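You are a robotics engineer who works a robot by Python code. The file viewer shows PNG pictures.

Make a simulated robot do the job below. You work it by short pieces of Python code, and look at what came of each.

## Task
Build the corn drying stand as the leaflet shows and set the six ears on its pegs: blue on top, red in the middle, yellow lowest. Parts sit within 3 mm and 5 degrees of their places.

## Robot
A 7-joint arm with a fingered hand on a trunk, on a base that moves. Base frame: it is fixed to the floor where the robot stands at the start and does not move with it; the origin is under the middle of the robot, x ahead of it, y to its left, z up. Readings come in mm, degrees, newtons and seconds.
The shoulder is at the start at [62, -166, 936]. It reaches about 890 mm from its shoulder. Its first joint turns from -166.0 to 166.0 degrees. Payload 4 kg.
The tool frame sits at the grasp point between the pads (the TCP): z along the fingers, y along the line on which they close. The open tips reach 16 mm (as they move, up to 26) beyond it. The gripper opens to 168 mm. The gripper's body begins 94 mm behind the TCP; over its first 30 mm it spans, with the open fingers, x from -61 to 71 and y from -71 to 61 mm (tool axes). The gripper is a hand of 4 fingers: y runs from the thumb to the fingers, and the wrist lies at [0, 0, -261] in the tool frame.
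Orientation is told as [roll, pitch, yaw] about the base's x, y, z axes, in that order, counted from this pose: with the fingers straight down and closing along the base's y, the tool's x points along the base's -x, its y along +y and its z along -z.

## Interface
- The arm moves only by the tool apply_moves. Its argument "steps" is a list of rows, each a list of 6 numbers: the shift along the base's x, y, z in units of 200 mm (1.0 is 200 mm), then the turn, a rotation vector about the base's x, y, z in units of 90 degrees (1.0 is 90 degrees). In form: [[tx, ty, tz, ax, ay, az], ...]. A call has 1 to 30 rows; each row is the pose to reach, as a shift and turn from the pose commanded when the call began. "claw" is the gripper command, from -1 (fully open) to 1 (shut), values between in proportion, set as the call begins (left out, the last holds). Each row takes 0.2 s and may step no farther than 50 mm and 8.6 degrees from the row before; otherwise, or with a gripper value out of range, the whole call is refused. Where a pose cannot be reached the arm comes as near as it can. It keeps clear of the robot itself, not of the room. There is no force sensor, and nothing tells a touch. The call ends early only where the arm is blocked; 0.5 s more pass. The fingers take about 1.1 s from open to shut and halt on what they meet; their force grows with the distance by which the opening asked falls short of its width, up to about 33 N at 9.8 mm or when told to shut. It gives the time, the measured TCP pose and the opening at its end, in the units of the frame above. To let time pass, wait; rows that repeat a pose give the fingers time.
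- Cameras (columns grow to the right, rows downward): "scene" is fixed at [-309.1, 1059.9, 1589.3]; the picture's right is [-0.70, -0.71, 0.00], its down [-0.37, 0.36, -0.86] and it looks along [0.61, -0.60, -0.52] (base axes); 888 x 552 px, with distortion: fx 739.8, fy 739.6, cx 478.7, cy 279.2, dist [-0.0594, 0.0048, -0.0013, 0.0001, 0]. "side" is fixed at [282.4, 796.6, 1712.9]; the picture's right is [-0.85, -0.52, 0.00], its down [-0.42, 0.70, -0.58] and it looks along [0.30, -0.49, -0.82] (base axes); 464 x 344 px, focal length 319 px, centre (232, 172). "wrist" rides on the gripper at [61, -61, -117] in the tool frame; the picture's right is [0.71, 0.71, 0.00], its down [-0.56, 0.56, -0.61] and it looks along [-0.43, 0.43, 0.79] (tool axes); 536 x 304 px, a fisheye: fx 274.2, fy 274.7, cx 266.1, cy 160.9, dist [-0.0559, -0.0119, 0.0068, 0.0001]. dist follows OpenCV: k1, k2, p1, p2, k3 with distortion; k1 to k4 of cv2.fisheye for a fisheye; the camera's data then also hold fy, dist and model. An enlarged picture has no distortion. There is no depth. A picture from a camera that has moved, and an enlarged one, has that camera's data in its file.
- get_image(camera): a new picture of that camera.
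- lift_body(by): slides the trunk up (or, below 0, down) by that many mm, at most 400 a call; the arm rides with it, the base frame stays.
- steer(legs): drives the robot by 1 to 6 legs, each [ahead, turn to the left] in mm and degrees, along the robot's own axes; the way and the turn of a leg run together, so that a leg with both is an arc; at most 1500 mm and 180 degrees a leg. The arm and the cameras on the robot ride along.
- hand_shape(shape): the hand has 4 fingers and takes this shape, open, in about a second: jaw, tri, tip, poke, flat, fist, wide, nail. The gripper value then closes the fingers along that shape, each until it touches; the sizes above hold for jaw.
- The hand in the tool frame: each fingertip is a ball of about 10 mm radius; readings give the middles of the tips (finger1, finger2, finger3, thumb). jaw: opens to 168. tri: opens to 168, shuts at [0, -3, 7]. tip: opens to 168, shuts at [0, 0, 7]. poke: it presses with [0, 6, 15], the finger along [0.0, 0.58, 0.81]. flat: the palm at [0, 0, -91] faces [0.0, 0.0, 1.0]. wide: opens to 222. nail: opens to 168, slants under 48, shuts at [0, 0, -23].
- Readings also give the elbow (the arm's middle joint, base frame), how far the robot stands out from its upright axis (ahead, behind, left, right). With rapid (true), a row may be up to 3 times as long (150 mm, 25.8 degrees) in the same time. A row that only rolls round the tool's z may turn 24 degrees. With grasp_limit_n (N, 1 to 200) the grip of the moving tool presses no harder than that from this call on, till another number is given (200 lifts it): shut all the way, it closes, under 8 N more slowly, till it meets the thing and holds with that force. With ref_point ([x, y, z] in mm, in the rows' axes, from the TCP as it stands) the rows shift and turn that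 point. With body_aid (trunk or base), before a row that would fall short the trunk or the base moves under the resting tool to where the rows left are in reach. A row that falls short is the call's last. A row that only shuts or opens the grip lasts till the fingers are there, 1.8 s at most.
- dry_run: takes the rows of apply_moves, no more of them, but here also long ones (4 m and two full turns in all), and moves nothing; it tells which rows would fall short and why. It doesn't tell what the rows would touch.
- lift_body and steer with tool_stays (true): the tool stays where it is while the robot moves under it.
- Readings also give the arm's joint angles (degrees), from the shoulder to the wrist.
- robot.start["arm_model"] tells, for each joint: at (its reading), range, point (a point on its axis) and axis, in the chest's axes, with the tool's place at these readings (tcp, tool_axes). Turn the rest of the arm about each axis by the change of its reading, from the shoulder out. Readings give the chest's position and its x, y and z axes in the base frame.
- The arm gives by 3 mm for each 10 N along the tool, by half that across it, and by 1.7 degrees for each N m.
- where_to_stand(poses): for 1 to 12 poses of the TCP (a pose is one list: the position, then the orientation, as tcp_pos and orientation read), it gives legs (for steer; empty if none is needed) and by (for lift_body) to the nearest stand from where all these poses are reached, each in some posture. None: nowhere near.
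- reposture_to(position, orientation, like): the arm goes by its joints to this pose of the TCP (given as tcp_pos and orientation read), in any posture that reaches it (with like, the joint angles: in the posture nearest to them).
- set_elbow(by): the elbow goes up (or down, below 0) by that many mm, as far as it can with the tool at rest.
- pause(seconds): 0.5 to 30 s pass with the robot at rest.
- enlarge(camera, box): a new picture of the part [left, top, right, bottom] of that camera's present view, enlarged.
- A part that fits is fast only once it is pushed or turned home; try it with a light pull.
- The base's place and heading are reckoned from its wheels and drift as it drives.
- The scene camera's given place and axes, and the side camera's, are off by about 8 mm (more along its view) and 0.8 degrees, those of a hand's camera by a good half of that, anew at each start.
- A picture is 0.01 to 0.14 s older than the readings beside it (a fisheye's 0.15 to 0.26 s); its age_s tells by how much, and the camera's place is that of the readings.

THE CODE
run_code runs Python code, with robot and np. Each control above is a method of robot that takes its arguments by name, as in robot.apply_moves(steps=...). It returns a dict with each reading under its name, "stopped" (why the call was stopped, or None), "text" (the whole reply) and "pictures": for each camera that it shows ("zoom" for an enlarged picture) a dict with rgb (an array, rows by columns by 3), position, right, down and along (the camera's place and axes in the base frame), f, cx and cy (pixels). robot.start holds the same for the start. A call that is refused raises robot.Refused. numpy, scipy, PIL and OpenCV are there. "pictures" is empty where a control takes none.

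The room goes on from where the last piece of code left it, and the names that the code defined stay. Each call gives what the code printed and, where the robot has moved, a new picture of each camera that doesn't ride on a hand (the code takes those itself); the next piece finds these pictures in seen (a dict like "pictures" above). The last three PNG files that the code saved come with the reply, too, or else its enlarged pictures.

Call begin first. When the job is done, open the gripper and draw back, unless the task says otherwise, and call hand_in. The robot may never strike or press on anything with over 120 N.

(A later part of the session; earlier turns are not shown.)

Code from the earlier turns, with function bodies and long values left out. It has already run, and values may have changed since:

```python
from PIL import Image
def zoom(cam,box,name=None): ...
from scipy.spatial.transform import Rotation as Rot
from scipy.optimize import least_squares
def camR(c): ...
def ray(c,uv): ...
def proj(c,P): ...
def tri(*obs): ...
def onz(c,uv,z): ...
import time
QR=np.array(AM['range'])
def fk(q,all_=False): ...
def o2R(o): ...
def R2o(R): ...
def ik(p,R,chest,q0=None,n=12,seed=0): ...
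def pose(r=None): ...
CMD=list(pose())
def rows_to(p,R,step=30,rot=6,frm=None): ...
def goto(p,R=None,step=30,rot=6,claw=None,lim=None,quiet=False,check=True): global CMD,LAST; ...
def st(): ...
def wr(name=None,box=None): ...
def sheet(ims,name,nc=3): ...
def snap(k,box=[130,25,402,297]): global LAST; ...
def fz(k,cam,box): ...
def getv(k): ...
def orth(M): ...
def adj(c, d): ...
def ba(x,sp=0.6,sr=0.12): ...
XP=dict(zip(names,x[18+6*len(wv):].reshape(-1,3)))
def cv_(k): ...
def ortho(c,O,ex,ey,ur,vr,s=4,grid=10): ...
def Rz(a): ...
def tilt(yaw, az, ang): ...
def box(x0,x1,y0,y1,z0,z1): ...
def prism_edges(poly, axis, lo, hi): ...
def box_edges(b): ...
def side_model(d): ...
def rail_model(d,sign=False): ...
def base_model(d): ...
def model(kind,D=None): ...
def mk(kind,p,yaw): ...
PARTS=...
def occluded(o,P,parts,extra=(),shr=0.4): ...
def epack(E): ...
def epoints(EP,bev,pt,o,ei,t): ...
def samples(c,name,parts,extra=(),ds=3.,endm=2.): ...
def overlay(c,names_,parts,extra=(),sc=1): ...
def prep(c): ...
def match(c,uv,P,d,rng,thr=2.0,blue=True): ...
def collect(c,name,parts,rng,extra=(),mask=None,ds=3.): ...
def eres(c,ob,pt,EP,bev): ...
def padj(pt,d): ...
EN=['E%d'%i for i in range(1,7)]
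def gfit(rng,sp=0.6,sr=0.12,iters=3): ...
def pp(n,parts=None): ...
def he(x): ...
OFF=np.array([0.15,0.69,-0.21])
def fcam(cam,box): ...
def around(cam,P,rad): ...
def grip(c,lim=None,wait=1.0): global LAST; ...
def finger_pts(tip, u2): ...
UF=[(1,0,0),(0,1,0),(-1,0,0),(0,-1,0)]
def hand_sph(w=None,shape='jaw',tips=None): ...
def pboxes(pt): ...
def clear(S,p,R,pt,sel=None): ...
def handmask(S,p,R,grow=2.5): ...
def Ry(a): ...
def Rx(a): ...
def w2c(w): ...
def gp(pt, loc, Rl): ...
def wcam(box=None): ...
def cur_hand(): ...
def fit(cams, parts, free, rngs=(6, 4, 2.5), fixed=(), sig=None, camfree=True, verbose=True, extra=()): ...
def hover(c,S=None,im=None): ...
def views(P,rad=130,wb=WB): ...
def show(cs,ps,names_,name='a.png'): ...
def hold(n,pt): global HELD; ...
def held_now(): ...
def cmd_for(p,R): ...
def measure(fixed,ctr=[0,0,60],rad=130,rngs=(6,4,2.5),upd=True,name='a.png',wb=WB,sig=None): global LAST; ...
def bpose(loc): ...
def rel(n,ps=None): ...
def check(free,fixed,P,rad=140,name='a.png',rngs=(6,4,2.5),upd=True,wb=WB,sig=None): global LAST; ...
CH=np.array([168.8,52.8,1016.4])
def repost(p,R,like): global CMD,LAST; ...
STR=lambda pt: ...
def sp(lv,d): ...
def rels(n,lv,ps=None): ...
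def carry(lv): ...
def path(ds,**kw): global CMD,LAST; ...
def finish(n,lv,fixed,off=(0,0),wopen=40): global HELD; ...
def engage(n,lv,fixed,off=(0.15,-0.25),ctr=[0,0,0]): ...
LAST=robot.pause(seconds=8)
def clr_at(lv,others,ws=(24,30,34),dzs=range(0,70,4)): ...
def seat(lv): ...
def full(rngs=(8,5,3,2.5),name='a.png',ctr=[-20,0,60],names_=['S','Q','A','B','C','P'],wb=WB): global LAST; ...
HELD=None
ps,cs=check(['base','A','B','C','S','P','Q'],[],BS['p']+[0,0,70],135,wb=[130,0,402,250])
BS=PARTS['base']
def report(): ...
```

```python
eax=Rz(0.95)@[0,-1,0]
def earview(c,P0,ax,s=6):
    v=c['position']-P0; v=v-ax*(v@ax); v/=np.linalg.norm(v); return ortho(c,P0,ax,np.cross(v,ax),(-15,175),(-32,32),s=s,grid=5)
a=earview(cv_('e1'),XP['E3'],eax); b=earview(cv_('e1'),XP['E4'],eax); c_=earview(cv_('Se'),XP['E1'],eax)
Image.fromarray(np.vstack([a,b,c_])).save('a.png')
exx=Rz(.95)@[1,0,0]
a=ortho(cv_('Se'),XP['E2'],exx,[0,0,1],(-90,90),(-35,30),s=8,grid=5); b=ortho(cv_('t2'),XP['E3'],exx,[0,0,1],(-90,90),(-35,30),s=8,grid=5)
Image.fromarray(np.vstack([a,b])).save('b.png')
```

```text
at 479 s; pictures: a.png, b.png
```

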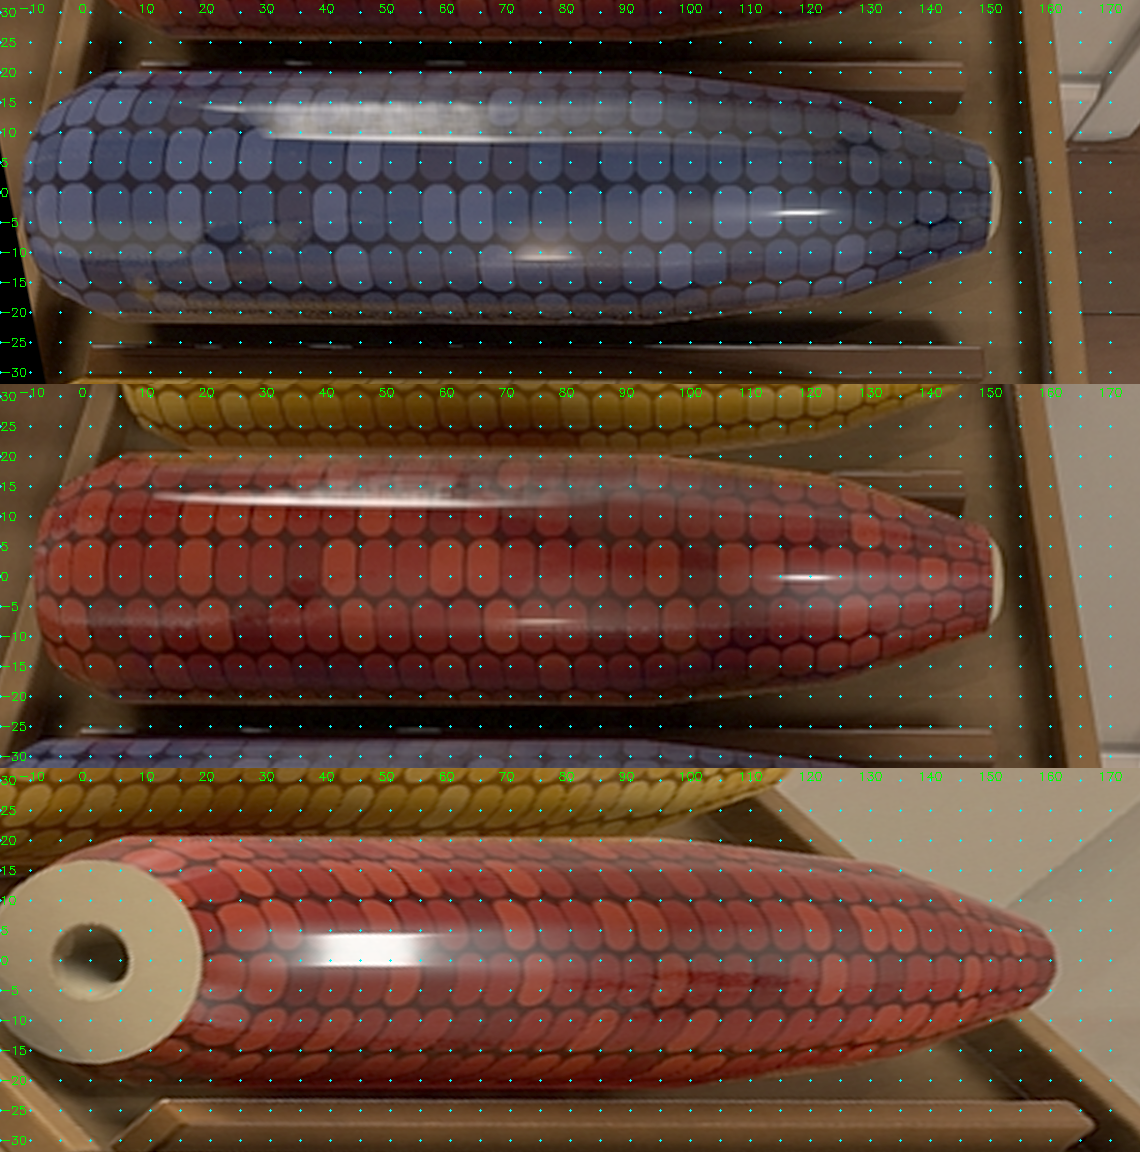

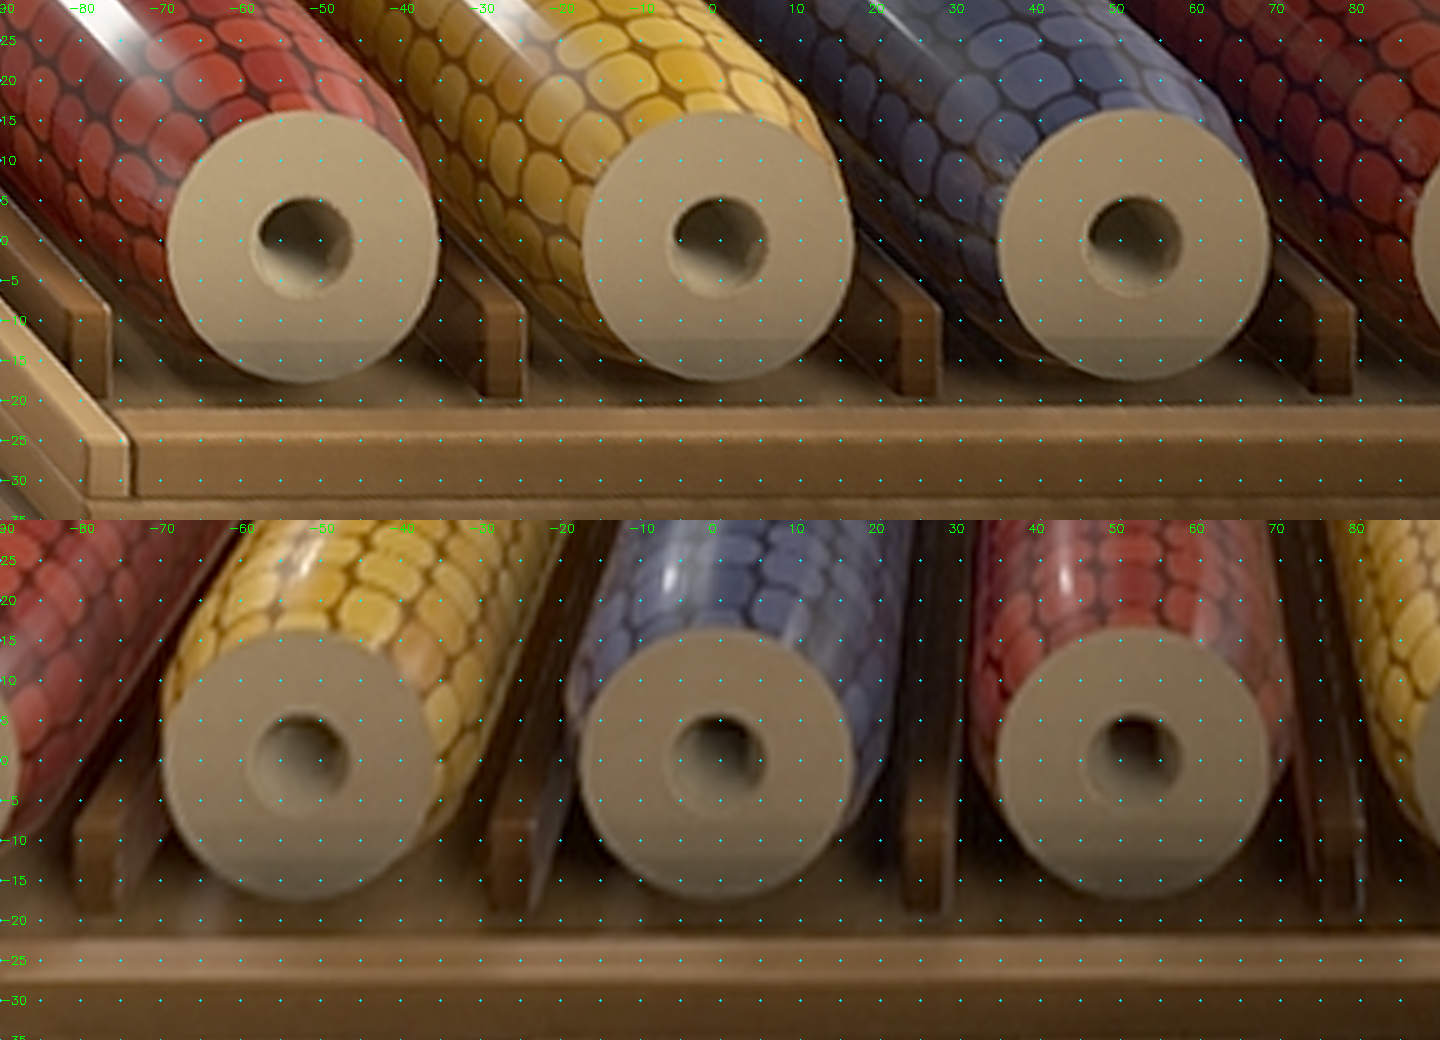

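```python
EPROF=np.array([[0,17.0],[11,20.9],[95,20.9],[125,17.0],[150,8.0]])
def ear_r(s): return np.interp(s,EPROF[:,0],EPROF[:,1])
def ear_pts(pt,o,ei,t):
    # ei: 0,1 silhouettes (t = s); 2 butt rim; 3 hole rim; 4 tip rim (t = angle)
    ol=(o-pt['p'])@pt['R']; P=np.zeros((len(ei),3)); d=P.copy(); vis=np.ones(len(ei),bool); rho=np.hypot(ol[0],ol[1]); az=np.arctan2(ol[1],ol[0])
    m=ei<2; s=t[m]; r_=ear_r(s); sl=(ear_r(s+.5)-ear_r(s-.5)); cs_=(r_+sl*(ol[2]-s))/rho; th=az+np.where(ei[m]==0,1,-1)*np.arccos(np.clip(cs_,-1,1))
    P[m]=np.stack([r_*np.cos(th),r_*np.sin(th),s],1); d[m]=np.stack([sl*np.cos(th),sl*np.sin(th),1+0*s],1); vis[m]=np.abs(cs_)<.9
    for k,(s,r_) in {2:(0,17.0),3:(0,6.3),4:(150,8.0)}.items():
        m=ei==k; th=t[m]; P[m]=np.stack([r_*np.cos(th),r_*np.sin(th),s+0*th],1); d[m]=np.stack([-np.sin(th),np.cos(th),0*th],1)
        face=(ol[2]<-5) if k<4 else (ol[2]>155); sl=.355 if k==2 else -.36
        vis[m]=face|((k!=3)&(rho*np.cos(th-az)-r_-sl*(ol[2]-s)>0.25*np.linalg.norm(ol))&(rho*np.cos(th-az)>0.45*rho))
    return P@pt['R'].T+pt['p'],d@pt['R'].T,vis
_model0=model; _samples0=samples; _eres0=eres
def model(kind,D=None):
    if kind=='ear': return [(np.zeros(3),np.ones(3),np.zeros(3),np.zeros(3),0)],[box(-18,18,-11,11,3,115),box(-11,11,-18,18,3,115),box(-15,15,-15,15,5,110),box(-8,8,-8,8,0,145)],0
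    return _model0(kind,D)
def samples(c,name,parts,extra=(),ds=3.,endm=2.):
    pt=parts[name]
    if pt['kind']!='ear': return _samples0(c,name,parts,extra,ds,endm)
    ss=np.arange(14,148,ds*.7); an=lambda n:np.arange(n)*2*np.pi/n
    t=np.r_[ss,ss,an(48),an(16),an(16)]; ei=np.r_[[0]*len(ss),[1]*len(ss),[2]*48,[3]*16,[4]*16]
    P,d,vis=ear_pts(pt,c['position'],ei,t); uv=proj(c,P); h,w=c['rgb'].shape[:2]
    vis&=((P-c['position'])@c['along']>20)&(uv[:,0]>8)&(uv[:,0]<w-9)&(uv[:,1]>8)&(uv[:,1]<h-9)
    if vis.any(): vis[vis]&=~occluded(c['position'],P[vis],{k:v for k,v in parts.items() if k!=name},extra)
    return ei[vis],t[vis],P[vis],d[vis],uv[vis],np.ones(vis.sum(),bool)
def eres(c,ob,pt,EP,bev):
    if pt['kind']!='ear': return _eres0(c,ob,pt,EP,bev)
    return ((proj(c,ear_pts(pt,c['position'],ob['ei'],ob['t'])[0])-ob['m'])*ob['nv']).sum(1)*ob['w']
def collect(c,name,parts,rng,extra=(),mask=None,ds=3.):
    ei,t,P,d,uv,sil=samples(c,name,parts,extra,ds=ds)
    if len(ei)<2: return None
    m,nv,ok,w=match(c,uv,P,d,rng,blue=parts[name]['kind']!='ear')
    if mask is not None: ok&=~mask(c,P)
    if ok.sum()<2: return None
    w=w*np.where(sil,1,.6)
    return dict(name=name,ei=ei[ok],t=t[ok],m=m[ok],nv=nv[ok],w=w[ok])
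RE=Rz(0.95)@Rx(90)     # ear z (to the tip) along -y
for e in EN: PARTS[e]=dict(kind='ear',p=XP[e].copy(),R=RE.copy())
def ee(n,ps=None):
    p=(ps or PARTS)[n]; z=p['R'][:,2]; print(n,'butt',p['p'],'axis',np.degrees(z).round(1))
goto([620,-120,1000],o2R([0,0,-135])); goto([640,-170,900]); LAST=robot.pause(seconds=.5)
cs=[wcam([110,0,422,280]),around('scene',[600,-220,780],110),around('side',[630,-220,780],110)]
ps,cs=fit(cs,PARTS,EN,fixed=['base','P','S'],sig={e:[3,3,.5,.3,3,2] for e in EN},verbose=False)
for e in EN: ee(e,ps)
show(cs,ps,EN)
PEG={(lv,s):PARTS[n]['p']+PARTS[n]['R']@[0,42*s,28] for lv,n in [('top','C'),('mid','B'),('low','A')] for s in(1,-1)}; print(PEG)
Rpick=Rz(.95)@o2R([0,0,-45])
def Rplace(phi): return Rz(phi+90-.95)@Rz(.95)@Rx(-90)@Rz(-.95)@Rpick
for phi in (0,20,35):
    for k,p in PEG.items():
        R=Rplace(phi); ps_=[[*(p+[0,0,66+dz]),*R2o(R)] for dz in (0,50)]
        s=ik(p+[0,0,66],R,CH,n=5)[0]
        print(phi,k,robot.where_to_stand(poses=[list(map(float,q)) for q in ps_])['text'].replace('\n',' '),round(s[0],1),s[2].round())
```

```text
tcp [ 619.5 -120.6  999.1] ori [-0.3, -0.1, -135.3] err [-0.5 -0.6 -0.9] [ 0.14  0.28 -0.3 ] w 168.0 q [ 75. -72.   5.  95.  -1.  80.  44.]
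tcp [ 637.7 -170.5  905.7] ori [-0.2, 1.7, -134.7] err [-2.3 -0.5  5.7] [ 1.35 -1.06  0.3 ] w 168.0 q [ 78. -67.  15. 101.  -3.  63.  37.]
E1 butt [ 500.63 -159.17  768.63] axis [  0.5 -57.3   0.3]
E2 butt [ 552.77 -158.57  768.52] axis [  0.4 -57.3   0.3]
E3 butt [ 604.24 -157.36  768.9 ] axis [  0.5 -57.3   0.2]
E4 butt [ 655.66 -156.6   769.49] axis [  0.6 -57.3   0.1]
E5 butt [ 710.58 -155.56  769.6 ] axis [ -0.5 -57.3  -0.2]
E6 butt [ 760.44 -153.88  769.7 ] axis [  0.1 -57.3   0.1]
{('top', 1): array([697.17,  60.6 , 897.81]), ('top', -1): array([698.84, -23.38, 897.75]), ('mid', 1): array([637.5 ,  59.71, 862.75]), ('mid', -1): array([639.13, -24.28, 862.71]), ('low', 1): array([577.67,  59.02, 827.85]), ('low', -1): array([579.27, -24.96, 827.73])}
0 ('top', 1) legs: [[0.0, -90.0], [75.0, 0.0], [0.0, 90.0]] by: 0.0 26.1 [  75. -135.   37.  140.   84.  -30.  -51.]
0 ('top', -1) legs: [] by: 0.0 22.0 [ 128. -135.   33.  125.   10.  -67. -126.]
0 ('mid', 1) legs: [] by: 0.0 0.0 [-106.  127.   49.  136.   76. -112.  -60.]
0 ('mid', -1) legs: [[-75.0, 0.0]] by: 0.0 6.1 [ 140. -135.   41.  131.  -37.  -81. -172.]
0 ('low', 1) legs: [[-75.0, 0.0]] by: 0.0 37.9 [ 114. -135.   53.  145.  -41. -115. -172.]
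0 ('low', -1) legs: [[0.0, 45.0], [-106.1, 0.0], [0.0, -45.0]] by: 0.0 0.0 [ 130. -135.   45.  144.  -26. -101. -160.]
20 ('top', 1) legs: [] by: 0.0 3.5 [ 115. -120.   35.  127.  -39.  -66. -172.]
20 ('top', -1) legs: [] by: 0.0 12.3 [-13. 107.  43. 147. -84.  24. 123.]
20 ('mid', 1) legs: [[0.0, -90.0], [75.0, 0.0], [0.0, 90.0]] by: 0.0 0.0 [ 110. -131.   35.  142.    6.  -86. -129.]
20 ('mid', -1) legs: [[-75.0, 0.0]] by: 0.0 0.0 [ 111. -124.   43.  143.   55.  -99.  -81.]
20 ('low', 1) legs: [[0.0, 45.0], [-106.1, 0.0], [0.0, -45.0]] by: 0.0 3.0 [ 115. -135.   44.  147.   -2. -102. -137.]
20 ('low', -1) legs: [[-150.0, 0.0]] by: 0.0 0.0 [ 125. -131.   50.  144.   45. -109.  -91.]
35 ('top', 1) legs: [] by: 0.0 5.3 [-18. 102.  43. 147. -84.  28. 123.]
35 ('top', -1) legs: [] by: 0.0 4.0 [ 10.  75.  43. 147. -84.  29. 123.]
35 ('mid', 1) legs: [] by: -100.0 0.0 [-24. 122.  50. 145. -77.  42. 116.]
35 ('mid', -1) legs: [] by: -100.0 0.0 [  1. 100.  50. 142. -78.  45. 118.]
35 ('low', 1) legs: [] by: -200.0 0.0 [ 114. -132.   51.  144.   49. -112.  -88.]
35 ('low', -1) legs: [[-75.0, 0.0]] by: 0.0 0.0 [  4. 112.  55. 140. -65.  57. 106.]
at 484 s; pictures: scene, side, a.png
```

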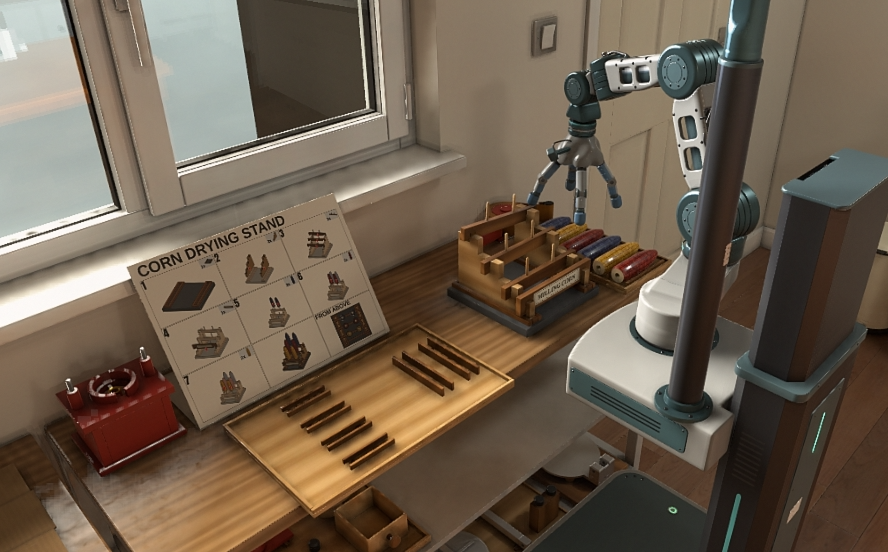

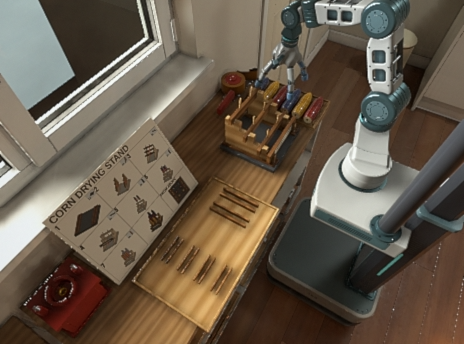

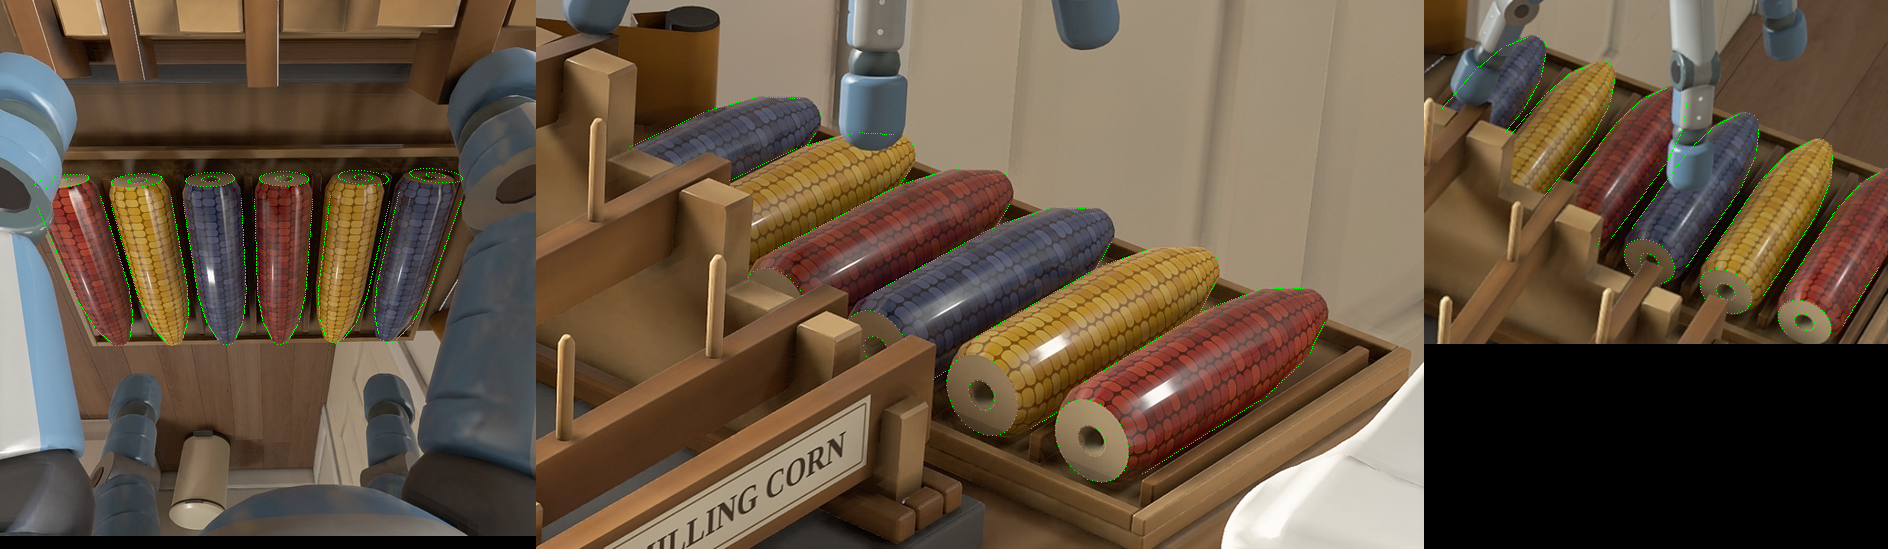

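```python
goto(CMD[0]+[0,0,12],step=3); goto(CMD[0]+[0,0,90],step=12)
OBST={'table':dict(p=np.zeros(3),R=np.eye(3),B=[box(462,900,-335,900,700,742.4)]),
      'tape':dict(p=np.zeros(3),R=np.eye(3),B=[box(822,930,-310,-140,742,805),box(840,890,-150,-25,742,785)]),
      'sill':dict(p=np.zeros(3),R=np.eye(3),B=[box(880,1000,-70,1200,940,975),box(905,1000,-500,1200,0,2000)]),
      'leaf':dict(p=np.array([697,0,757.]),R=Ry(31.8),B=[box(0,60,325,745,0,300)])}
def ear_clear(C,r_,pt):
    L=(C-pt['p'])@pt['R']; rho=np.hypot(L[:,0],L[:,1]); s=np.clip(L[:,2],0,150); dr=rho-ear_r(s); dz=np.abs(L[:,2]-s)
    return (np.where(dz>0,np.hypot(np.maximum(dr,0),dz),dr)-r_).min()
def clearances(p,R,S_=None,skip=(),held=True):
    S_=cur_hand() if S_ is None else S_; out={}
    if HELD and held and PARTS[HELD['n']]['kind']=='ear':
        E_=np.array([[*(HELD['p']+HELD['R'][:,2]*s),ear_r(s),5] for s in (21,35,50,65,80,95,110,125,140)]); S_=np.vstack([S_,E_])
    for n,pt in {**PARTS,**OBST}.items():
        if n in skip or (HELD and n==HELD['n']): continue
        out[n]=ear_clear(S_[:,:3]@R.T+p,S_[:,3],pt) if pt.get('kind')=='ear' else clear(S_,p,R,pt)
    return out
_goto=goto
def goto(p,R=None,margin=6,skip=(),**kw):
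    R_=CMD[1] if R is None else (o2R(R) if np.shape(R)==(3,) else R); worst=(1e9,None,None); S_=cur_hand()
    rows=rows_to(p,R_,8,3)
    for i,r_ in enumerate(rows):
        r_=np.array(r_); pp_,RR=W(CMD[0]+r_[:3]*200,Rot.from_rotvec(r_[3:]*90,degrees=True).as_matrix()@CMD[1])
        cl=clearances(pp_,RR,S_,skip); n=min(cl,key=cl.get)
        if cl[n]<worst[0]: worst=(cl[n],n,(i+1)/len(rows))
    if worst[0]<margin: raise RuntimeError('clearance %s'%(worst,))
    return _goto(p,R_,**kw)
def W(p,R): return p+OFF,R
goto([570,17,1010],o2R([0,0,-45]))
ps,cs=check(['base','A','B','C','S','P','Q'],[],BS['p']+[0,0,70],135,wb=[130,0,402,250])
BS=PARTS['base']; report()
```

```text
tcp [ 639.7 -170.3  911.7] ori [-0.2, 0.0, -135.0] err [-0.3 -0.3 -0.3] [0.14 0.14 0.  ] w 168.0 q [ 77. -67.  15. 100.  -1.  65.  36.]
tcp [ 639.5 -170.  1001.8] ori [-0.1, 0.0, -135.1] err [-0.5  0.  -0.2] [ 0.07  0.07 -0.1 ] w 168.0 q [ 76. -66.  11.  87.  -1.  82.  36.]
tcp [ 569.3   18.4 1009.3] ori [0.2, -0.2, -44.7] err [-0.7  1.4 -0.7] [ 0.   -0.28  0.3 ] w 168.0 q [ 68. -91.  -6. 105.   1.  80. -23.]
n 4639 med 0.27 inl 0.92
  base [622.17  18.53 763.6 ] [-0.02  0.04  0.77] moved [-0.07  0.18  0.14 -0.01  0.05 -0.07] sd [0.31 0.42 0.39 0.07 0.09 0.07]
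  A [578.1   17.68 799.92] [0.05 0.57 1.12] moved [-0.09  0.62  0.13 -0.03  0.01  0.04] sd [0.34 0.41 0.39 0.14 0.32 0.09]
  B [637.97  18.41 834.89] [0.03 0.49 1.16] moved [-0.1   0.69  0.16  0.   -0.    0.05] sd [0.37 0.4  0.39 0.14 0.35 0.1 ]
  C [698.01  19.32 869.94] [0.03 0.33 1.12] moved [ 0.21  0.69  0.16 -0.01 -0.09 -0.02] sd [0.42 0.41 0.39 0.14 0.41 0.13]
  S [536.14  17.13 779.69] [-0.02  0.48  0.98] moved [-0.07 -0.04  0.13 -0.02  0.01  0.03] sd [0.33 0.45 0.4  0.13 0.29 0.07]
  P [624.33 -71.59 762.65] [0.09 0.23 0.69] moved [-0.09  0.38  0.26 -0.08 -0.01 -0.  ] sd [0.42 0.67 0.39 0.34 0.19 0.18]
  Q [620.93 108.52 762.74] [0.21 0.2  0.85] moved [-0.12  0.13  0.12 -0.06  0.01  0.09] sd [0.35 0.5  0.36 0.23 0.13 0.12]
  cam scene [-0.07 -0.14 -0.    0.   -0.   -0.  ]
  cam side [ 0.14  0.   -0.02  0.    0.    0.  ]
  cam wrist [ 0.13 -0.17  0.37 -0.09  0.2  -0.05]
P in base [  0.96 -90.14  -0.98] [ 0.11  0.18 -0.08]
Q in base [-0.04 89.99 -0.83] [0.24 0.16 0.08]
A in base [-44.1   -0.28  36.28] [0.08 0.53 0.36]
B in base [15.74 -0.36 71.3 ] [0.05 0.45 0.4 ]
C in base [ 75.76  -0.26 106.4 ] [0.05 0.29 0.35]
S in base [-86.06  -0.26  16.02] [0.   0.43 0.22]
at 492 s; pictures: scene, side, a.png
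```

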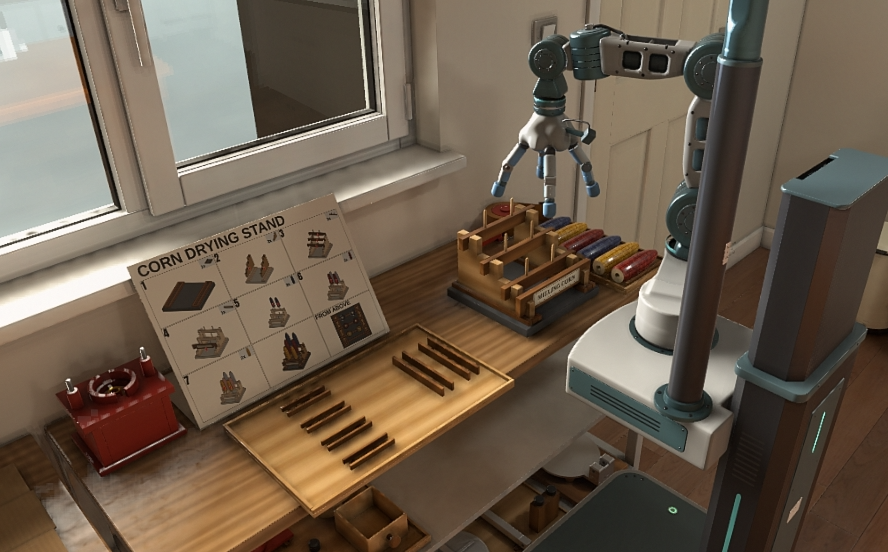

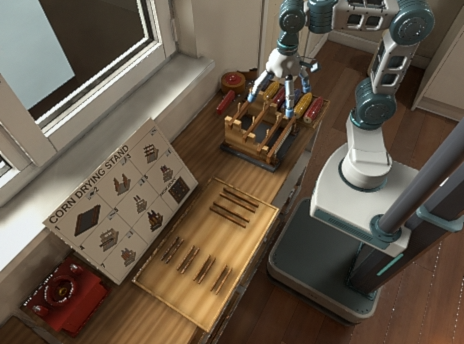

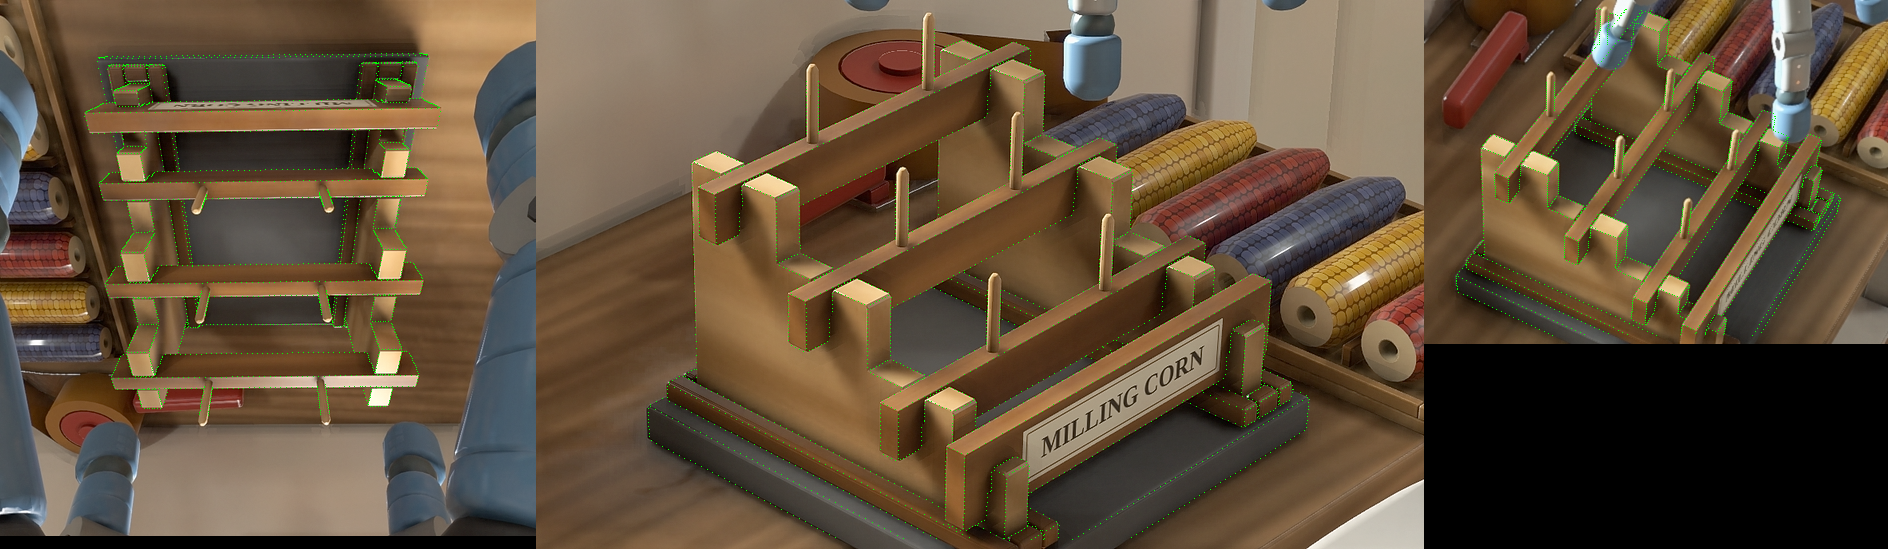

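```python
PEG={(lv,s):PARTS[n]['p']+PARTS[n]['R']@[0,42*s,27.75] for lv,n in [('top','C'),('mid','B'),('low','A')] for s in(1,-1)}
def ikm(p,R,chest,q0):
    mid=QR.mean(1); half=(QR[:,1]-QR[:,0])/2
    def res(q):
        pp_,RR=fk(q); return np.r_[pp_+chest-p,Rot.from_matrix(RR@R.T).as_rotvec()*300,0.5*((q-mid)/half)**5]
    o=least_squares(res,np.clip(q0,QR[:,0]+.1,QR[:,1]-.1),bounds=(QR[:,0],QR[:,1]),max_nfev=40,xtol=1e-4,ftol=1e-4)
    e=np.linalg.norm(o.fun[:6]); return (-e if e>1 else np.min(np.minimum(o.x-QR[:,0],QR[:,1]-o.x))),o.x
t=time.time(); res_=[]
for x0,y0 in [(169,52),(120,0),(80,-30),(80,-100),(110,-100),(50,-100),(80,-170)]:
    mp=min(ikm(np.array([xe,-222,775.]),Rpick,np.array([x0,y0,1016.]),np.array([50,-30,40,80,0,50,-60.]))[0] for xe in (500,762))
    out=[]
    for dz in (0,-120,-240):
        for phi in (0,25):
            m=min(ikm(PEG[k]+[0,0,66],Rplace(phi),np.array([x0,y0,1016.+dz]),np.array([90,-110,20,130,0,-60,-135.]))[0] for k in [('top',-1),('low',1),('low',-1)])
            out.append(int(m))
    print(x0,y0,'pick',int(mp),out,round(time.time()-t))
```

```text
169 52 pick 25 [-38, -27, -62, -62, -80, -4] 2
120 0 pick 29 [-71, -2, -67, -29, -60, 0] 6
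80 -30 pick 29 [-92, 2, -36, -11, -26, 4] 9
80 -100 pick 26 [-130, -31, -33, -7, -29, 0] 12
110 -100 pick 23 [-128, -25, -54, -34, -53, -17] 16
50 -100 pick 28 [-36, -32, -16, 0, -6, 9] 19
80 -170 pick 22 [-122, -68, -33, -7, -31, 0] 22
at 492 s; pictures: none, as the robot has not moved
```

```python
def Rpl(phi,ypick): return Rz(phi+90)@Rx(-90)@o2R([0,0,ypick])
def best(p,R,ch):
    b=(-1e9,None)
    for s in ([90,-110,20,130,0,-60,0],[40,-50,10,130,0,-40,0]):
        s=np.array(s,float); RR=fk(s)[1]; a=RR.T@R; ang=np.degrees(np.arctan2(a[1,0]-a[0,1],a[0,0]+a[1,1])); s[6]=ang
        m=ikm(p,R,ch,s)
        if m[0]>b[0]: b=m
    return b
t=time.time()
for x0,y0 in [(60,0),(40,-60),(0,50),(-60,50),(-120,50)]:
    mp=min(ikm(np.array([xe,-222,775.]),Rpick,np.array([x0,y0,1016.]),np.array([30,-10,50,60,0,50,-60.]))[0] for xe in (500,762))
    for yp in (-45,):
      for dz in (0,-120,-240):
        out=[]
        for phi in (0,15,30):
            ms=[best(PEG[k]+[0,0,66],Rpl(phi,yp),np.array([x0,y0,1016.+dz])) for k in [('top',-1),('low',1),('low',-1)]]
            out.append([int(m[0]) for m in ms])
        print(x0,y0,'pick',int(mp),yp,dz,out,ms[1][1].round(),round(time.time()-t))
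```

```text
60 0 pick 33 -45 0 [[15, -20, -37], [24, -7, 13], [3, 11, -54]] [  88. -118.   45.  136.   23.  -91. -112.] 3
60 0 pick 33 -45 -120 [[18, -21, -14], [22, -7, 9], [8, -2, -19]] [ 112. -119.   26.  126.  -43.  -54. -172.] 6
60 0 pick 33 -45 -240 [[25, -6, 0], [28, 0, 12], [24, 14, 8]] [  94. -110.   -5.  133.  -17.  -37. -145.] 9
40 -60 pick 32 -45 0 [[14, -26, -35], [24, -24, 0], [7, 14, 13]] [  93. -120.   47.  123.  -13.  -80. -147.] 13
40 -60 pick 32 -45 -120 [[22, -10, -7], [22, 0, 0], [16, 12, -3]] [  86. -122.   20.  133.   15.  -62. -122.] 16
40 -60 pick 32 -45 -240 [[30, 0, 0], [28, 5, 9], [28, 14, 17]] [  76. -115.   -5.  133.   10.  -37. -129.] 19
0 50 pick -25 -45 0 [[29, -10, 0], [17, 8, 17], [14, 16, 0]] [  78. -101.   53.  130.   60.  -97.  -75.] 23
0 50 pick -25 -45 -120 [[27, 3, 11], [24, 14, 6], [12, 0, 0]] [ 125. -119.   39.  102.  -50.  -39. -172.] 26
0 50 pick -25 -45 -240 [[37, 12, 14], [31, 15, 20], [23, 15, 7]] [  95.  -95.    7.  120.  -36.  -32. -156.] 30
-60 50 pick -68 -45 0 [[44, 7, 13], [22, 20, 3], [17, 0, 4]] [ 126. -120.   69.   73.  -49.  -40. -172.] 34
-60 50 pick -68 -45 -120 [[42, 16, 19], [27, 20, 14], [15, 7, 7]] [ 112. -110.   43.   94.  -43.  -38. -165.] 38
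-60 50 pick -68 -45 -240 [[42, 19, 20], [33, 22, 26], [27, 17, 13]] [  85.  -85.   13.  113.  -35.  -30. -155.] 42
-120 50 pick -111 -45 0 [[52, 18, 26], [27, 32, 12], [13, 10, 13]] [ 117. -114.   75.   58.  -41.  -35. -161.] 46
-120 50 pick -111 -45 -120 [[45, 25, 27], [30, 30, 20], [18, 10, 13]] [  96.  -95.   45.   90.  -39.  -37. -161.] 51
-120 50 pick -111 -45 -240 [[40, 29, 31], [34, 31, 27], [31, 20, 17]] [  81.  -82.   23.   98.  -34.  -27. -152.] 55
at 492 s; pictures: none, as the robot has not moved
```

```python
grip(w2c(72),wait=0.5)
goto([640,-100,1020],o2R([0,0,-45])); goto([720,-225,960]); goto([745,-225,880]); LAST=robot.pause(seconds=.5)
c1=wcam([110,0,422,300]); cS=around('scene',[850,-230,790],80); cD=around('side',[830,-230,790],90)
print('roller',tri((cv_('e1'),(216,437)),(cv_('e2'),(468,302)),(cv_('De'),(73,23))))
ims=[ortho(c,[0,0,z],[1,0,0],[0,1,0],(740,940),(-340,-120),s=3) for c,z in [(c1,797),(cD,797),(cS,797)]]
Image.fromarray(np.hstack(ims)).save('a.png'); sheet([c1['rgb'],cS['rgb']],'b.png',2)
```

```text
claw 0.1428571428571429 w 71.9 [[45.0, 0.5, 6.6], [0.5, 45.1, 6.1], [-45.7, 0.0, 5.7], [0.0, -44.9, 6.6]]
tcp [ 639.4 -100.6 1018.1] ori [0.1, 0.0, -44.8] err [-0.6 -0.6 -1.9] [ 0.07 -0.07  0.2 ] w 72.0 q [ 74. -75.   9.  86.  -1.  85. -43.]
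tcp [ 721.1 -224.3  959.1] ori [0.2, 0.0, -44.8] err [ 1.1  0.7 -0.9] [ 0.14 -0.14  0.2 ] w 72.0 q [ 70. -53.  29.  69.  -1.  81. -60.]
tcp [ 744.7 -224.4  880.4] ori [0.1, -0.2, -44.8] err [-0.3  0.6  0.4] [-0.07 -0.21  0.2 ] w 72.0 q [ 70. -55.  38.  71.  -0.  71. -60.]
roller (array([ 827.11, -300.73,  796.5 ]), array([0.64, 0.64, 0.82]))
at 499 s; pictures: scene, side, a.png, b.png
```

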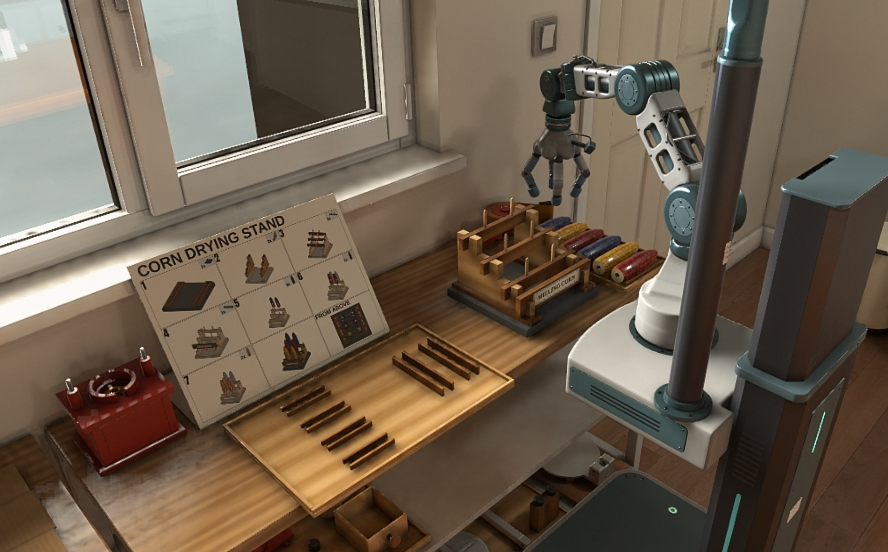

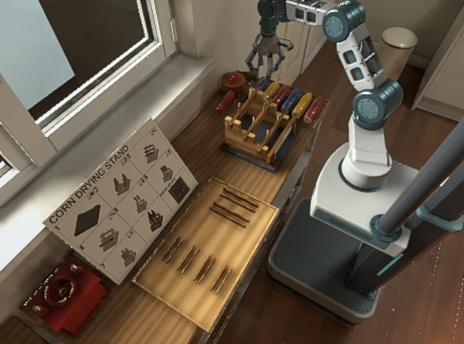

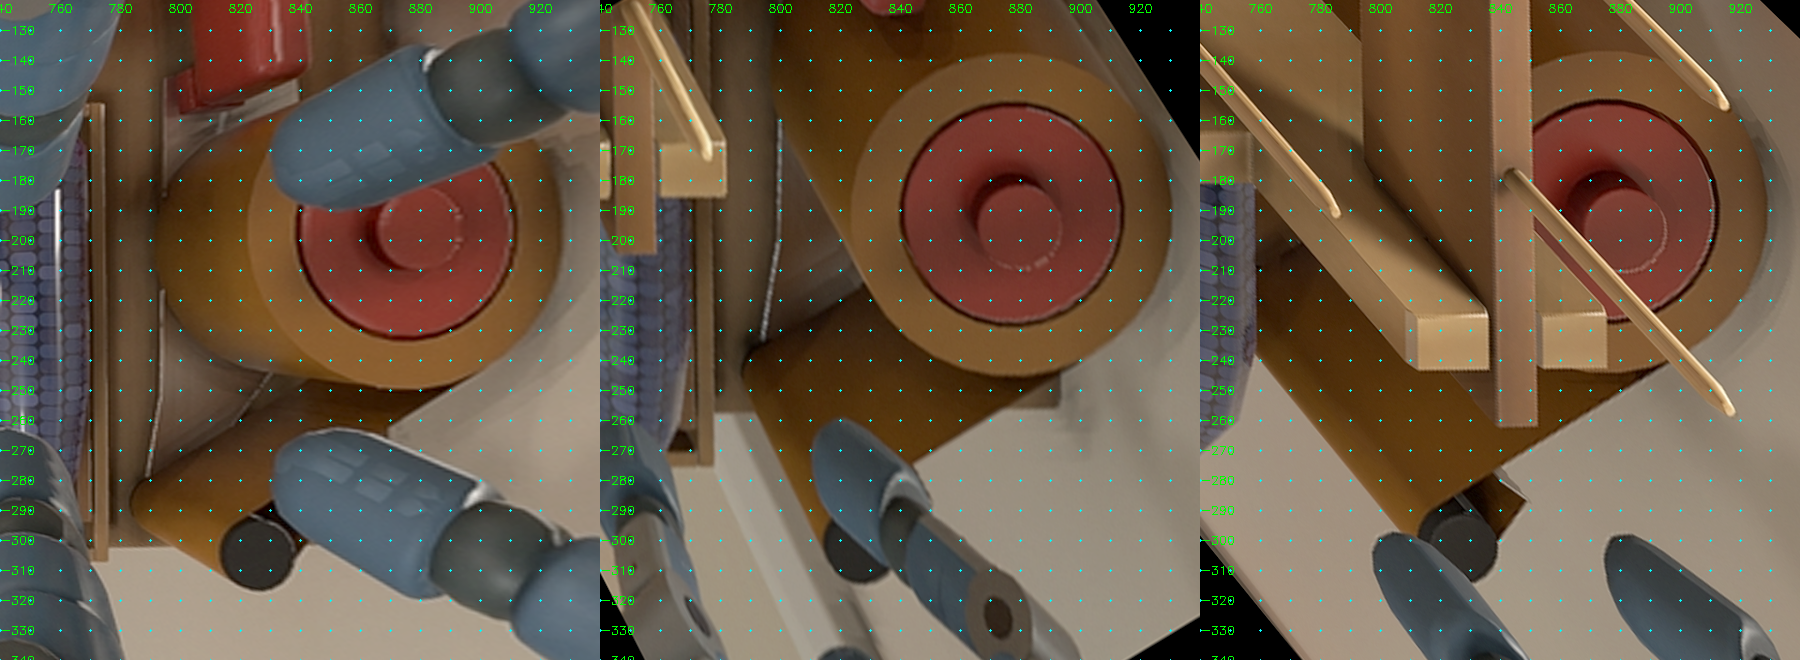

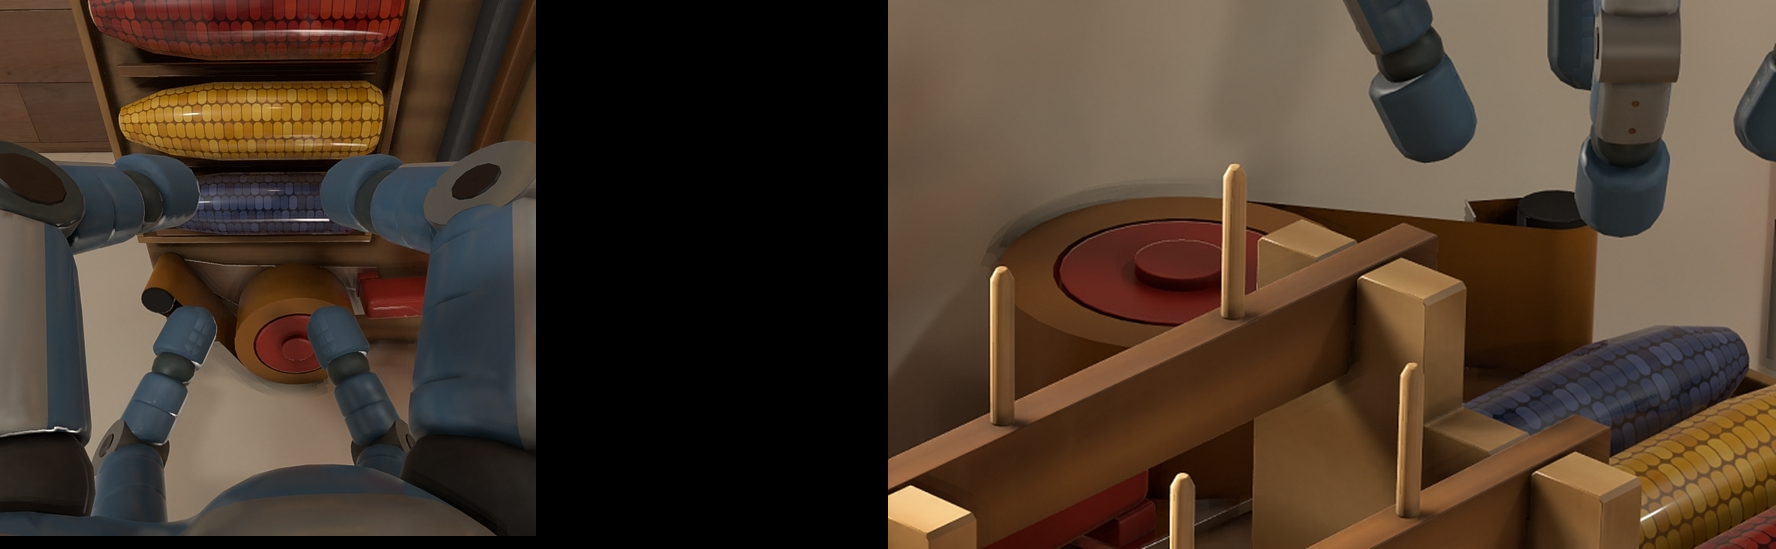

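```python
Bt=[box(875-52*np.cos(a),927,-196-52*np.sin(a),-196+52*np.sin(a),742,794) for a in np.radians([8,16,24,32,40,50,60,75])]+[box(813,840,-317,-289,742,797),box(838,890,-160,-25,742,785),box(810,900,-300,-150,742,746)]
Bt+=[box(815+75*t-3,815+75*t+5,-297+52*t-4,-297+52*t+4,742,794) for t in np.linspace(0,1,12)]
OBST['tape']['B']=Bt
E0=np.array([500.73,-159.32,748.4])
OBST['etray']=dict(p=E0,R=Rz(0.95),B=[box(-26+52*i-3,-26+52*i+3,-148,-1,0,12) for i in range(7)]+[box(-36,296,9,13,0,8),box(-36,296,-163,-159,0,8),box(-37,-33,-163,13,0,8),box(293,297,-163,13,0,8),box(-37,297,-163,13,-6,0)])
for i,e in enumerate(EN): PARTS[e]=dict(kind='ear',p=E0+Rz(.95)@[52*i-0.1*i,0,21.0],R=RE.copy())
def egrasp(e,roll,dx=0,dz=0,sg=66):
    # roll>0: palm leans to +x, so the +x pads sit low; dx,dz: middle of the tips from the ear's axis
    pt=PARTS[e]; ax=pt['R'][:,2]; yaw=np.degrees(np.arctan2(ax[0],-ax[1])); R=Rz(yaw)@Ry(roll)@o2R([0,0,-45])
    return pt['p']+ax*sg+Rz(yaw)@[dx,0,dz]-R[:,2]*6.5-OFF,R
def balls(p,R,w_):
    T_=np.array([np.array(u)*(w_/2+9.3)+[0,0,6.5] for u in UF])@R.T+p+OFF; return T_
for roll,dx,dz,w_ in [(10,3,10,70),(13,3,9,70),(15,3,8.3,69),(15,4,8.3,72)]:
    p,R=egrasp('E6',roll,dx,dz); cl=clearances(p+OFF,R,hand_sph(w_)); T_=balls(p,R,w_)
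    print(roll,{k:round(float(v),1) for k,v in cl.items() if v<25},'tips rel',(T_-PARTS['E6']['p'])@Rz(.95),'ball dist',[round(ear_clear(T_,0,PARTS[e]),1) for e in('E5','E6')])
cs=[c1,around('scene',[700,-220,780],90),around('side',[700,-220,780],90)]
ps,cs=fit(cs,PARTS,['E4','E5','E6'],fixed=['base'],sig={e:[2,2,.3,.2,3,1] for e in EN},rngs=(5,3))
show(cs,ps,EN)
```

```text
10 {'E5': -3.4, 'E6': 0.4, 'table': 21.4, 'tape': 7.2, 'etray': 4.4} tips rel [[-27.85 -34.68  15.44]
 [ 33.85 -34.68   4.56]
 [ 33.85 -97.32   4.56]
 [-27.85 -97.32  15.44]] ball dist [np.float64(7.7), np.float64(10.9)]
13 {'E5': -2.7, 'E6': 0.4, 'table': 18.8, 'tape': 5.1, 'etray': 1.8} tips rel [[-27.52 -34.68  16.05]
 [ 33.52 -34.68   1.95]
 [ 33.52 -97.32   1.95]
 [-27.52 -97.32  16.05]] ball dist [np.float64(8.3), np.float64(11.0)]
15 {'E5': -2.0, 'E6': -0.1, 'table': 17.1, 'tape': 3.3, 'sill': 16.5, 'etray': 0.0} tips rel [[-26.92 -35.03  16.32]
 [ 32.92 -35.03   0.28]
 [ 32.92 -96.97   0.28]
 [-26.92 -96.97  16.32]] ball dist [np.float64(8.9), np.float64(10.6)]
15 {'E5': -1.8, 'E6': 0.1, 'table': 16.8, 'tape': 2.4, 'sill': 15.5, 'etray': 0.7} tips rel [[-26.94 -33.97  16.59]
 [ 34.94 -33.97   0.01]
 [ 34.94 -98.03   0.01]
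 [-26.94 -98.03  16.59]] ball dist [np.float64(9.1), np.float64(10.7)]
n 896 med 0.28 inl 0.90
  E4 [ 656.04 -156.99  769.29] [89.9  -0.33  0.84] moved [-0.37 -0.25 -0.11 -0.09 -0.33 -0.11] sd [0.3  0.31 0.2  0.11 2.94 0.12]
  E5 [ 708.08 -156.54  769.34] [89.97 -0.09  0.8 ] moved [-0.23 -0.67 -0.06 -0.03 -0.09 -0.15] sd [0.34 0.3  0.23 0.14 2.96 0.15]
  E6 [ 759.9  -155.86  769.45] [89.99 -0.04  0.78] moved [-0.3  -0.84  0.05 -0.01 -0.04 -0.17] sd [0.43 0.63 0.25 0.15 2.97 0.22]
  cam scene [-0.1  -0.22 -0.01  0.   -0.   -0.  ]
  cam side [ 0.01  0.18  0.08 -0.    0.    0.  ]
  cam wrist [ 0.64  0.   -0.04 -0.02  0.18  0.1 ]
at 499 s; pictures: a.png
```

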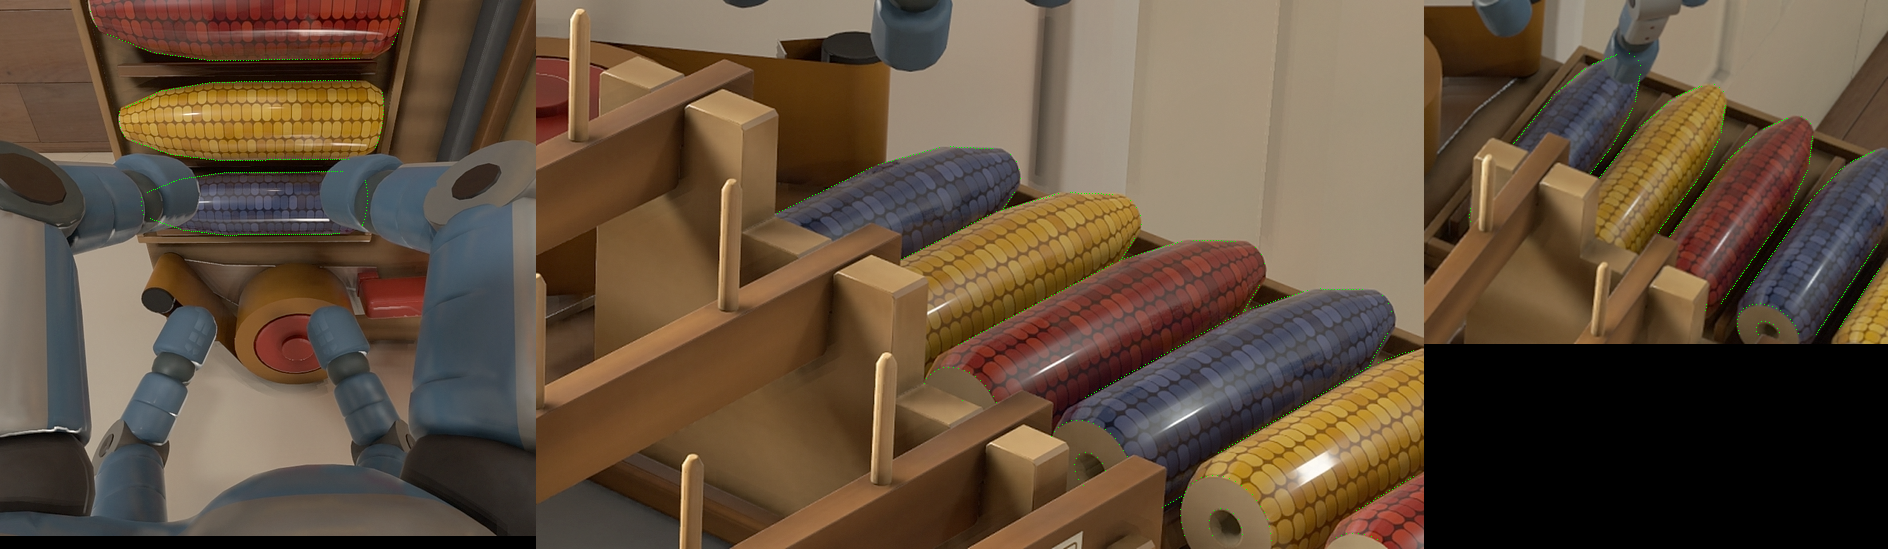

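```python
for e in ['E4','E5','E6']: PARTS[e]={**ps[e],'R':Rz(0.85)@Rx(90)}
grip(w2c(70),wait=1.0)
pg,Rg=egrasp('E6',13,4.0,8.0,sg=64)
goto(pg+[0,0,60],Rg,step=15); goto(pg+[0,0,15],Rg,step=6,margin=3)
goto(pg,Rg,step=2,margin=1,skip=['E5','E6','etray']); LAST=robot.pause(seconds=.5); st(); print(LAST['fingertips'])
cs=views([745,-220,800],85); sheet([c['rgb'] for c in cs[:2]],'a.png',2)
```

```text
claw 0.16666666666666663 w 70.4 [[44.0, 0.1, 7.0], [0.3, 45.2, 5.9], [-44.3, 0.4, 6.9], [0.2, -44.2, 6.7]]
tcp [ 766.5 -219.8  843.8] ori [-9.2, 9.3, -45.1] err [ 0.34  0.66 -0.19] [ 0.15  0.05 -0.22] w 70.3 q [ 46. -32.  52.  56.  29.  84. -88.]
tcp [ 766.1 -219.7  798.7] ori [-9.5, 9.2, -45.0] err [-0.06  0.76 -0.29] [-0.13  0.19 -0.07] w 70.3 q [ 55. -42.  59.  53.  19.  80. -76.]
tcp [ 767.1 -219.9  784.2] ori [-9.5, 9.2, -45.0] err [0.94 0.56 0.21] [-0.13  0.19 -0.07] w 70.5 q [ 56. -43.  60.  53.  16.  79. -74.]
tcp [ 766.9 -220.   784.1] ori [-9.5, 9.2, -45.0] err [0.74 0.46 0.11] [-0.13  0.19 -0.07] w 70.8 q [ 56. -43.  60.  53.  16.  79. -74.]
[[43.8, -0.6, 6.3], [0.3, 45.2, 5.9], [-44.3, 0.4, 6.9], [0.0, -43.6, 6.4]]
at 506 s; pictures: scene, side, a.png
```

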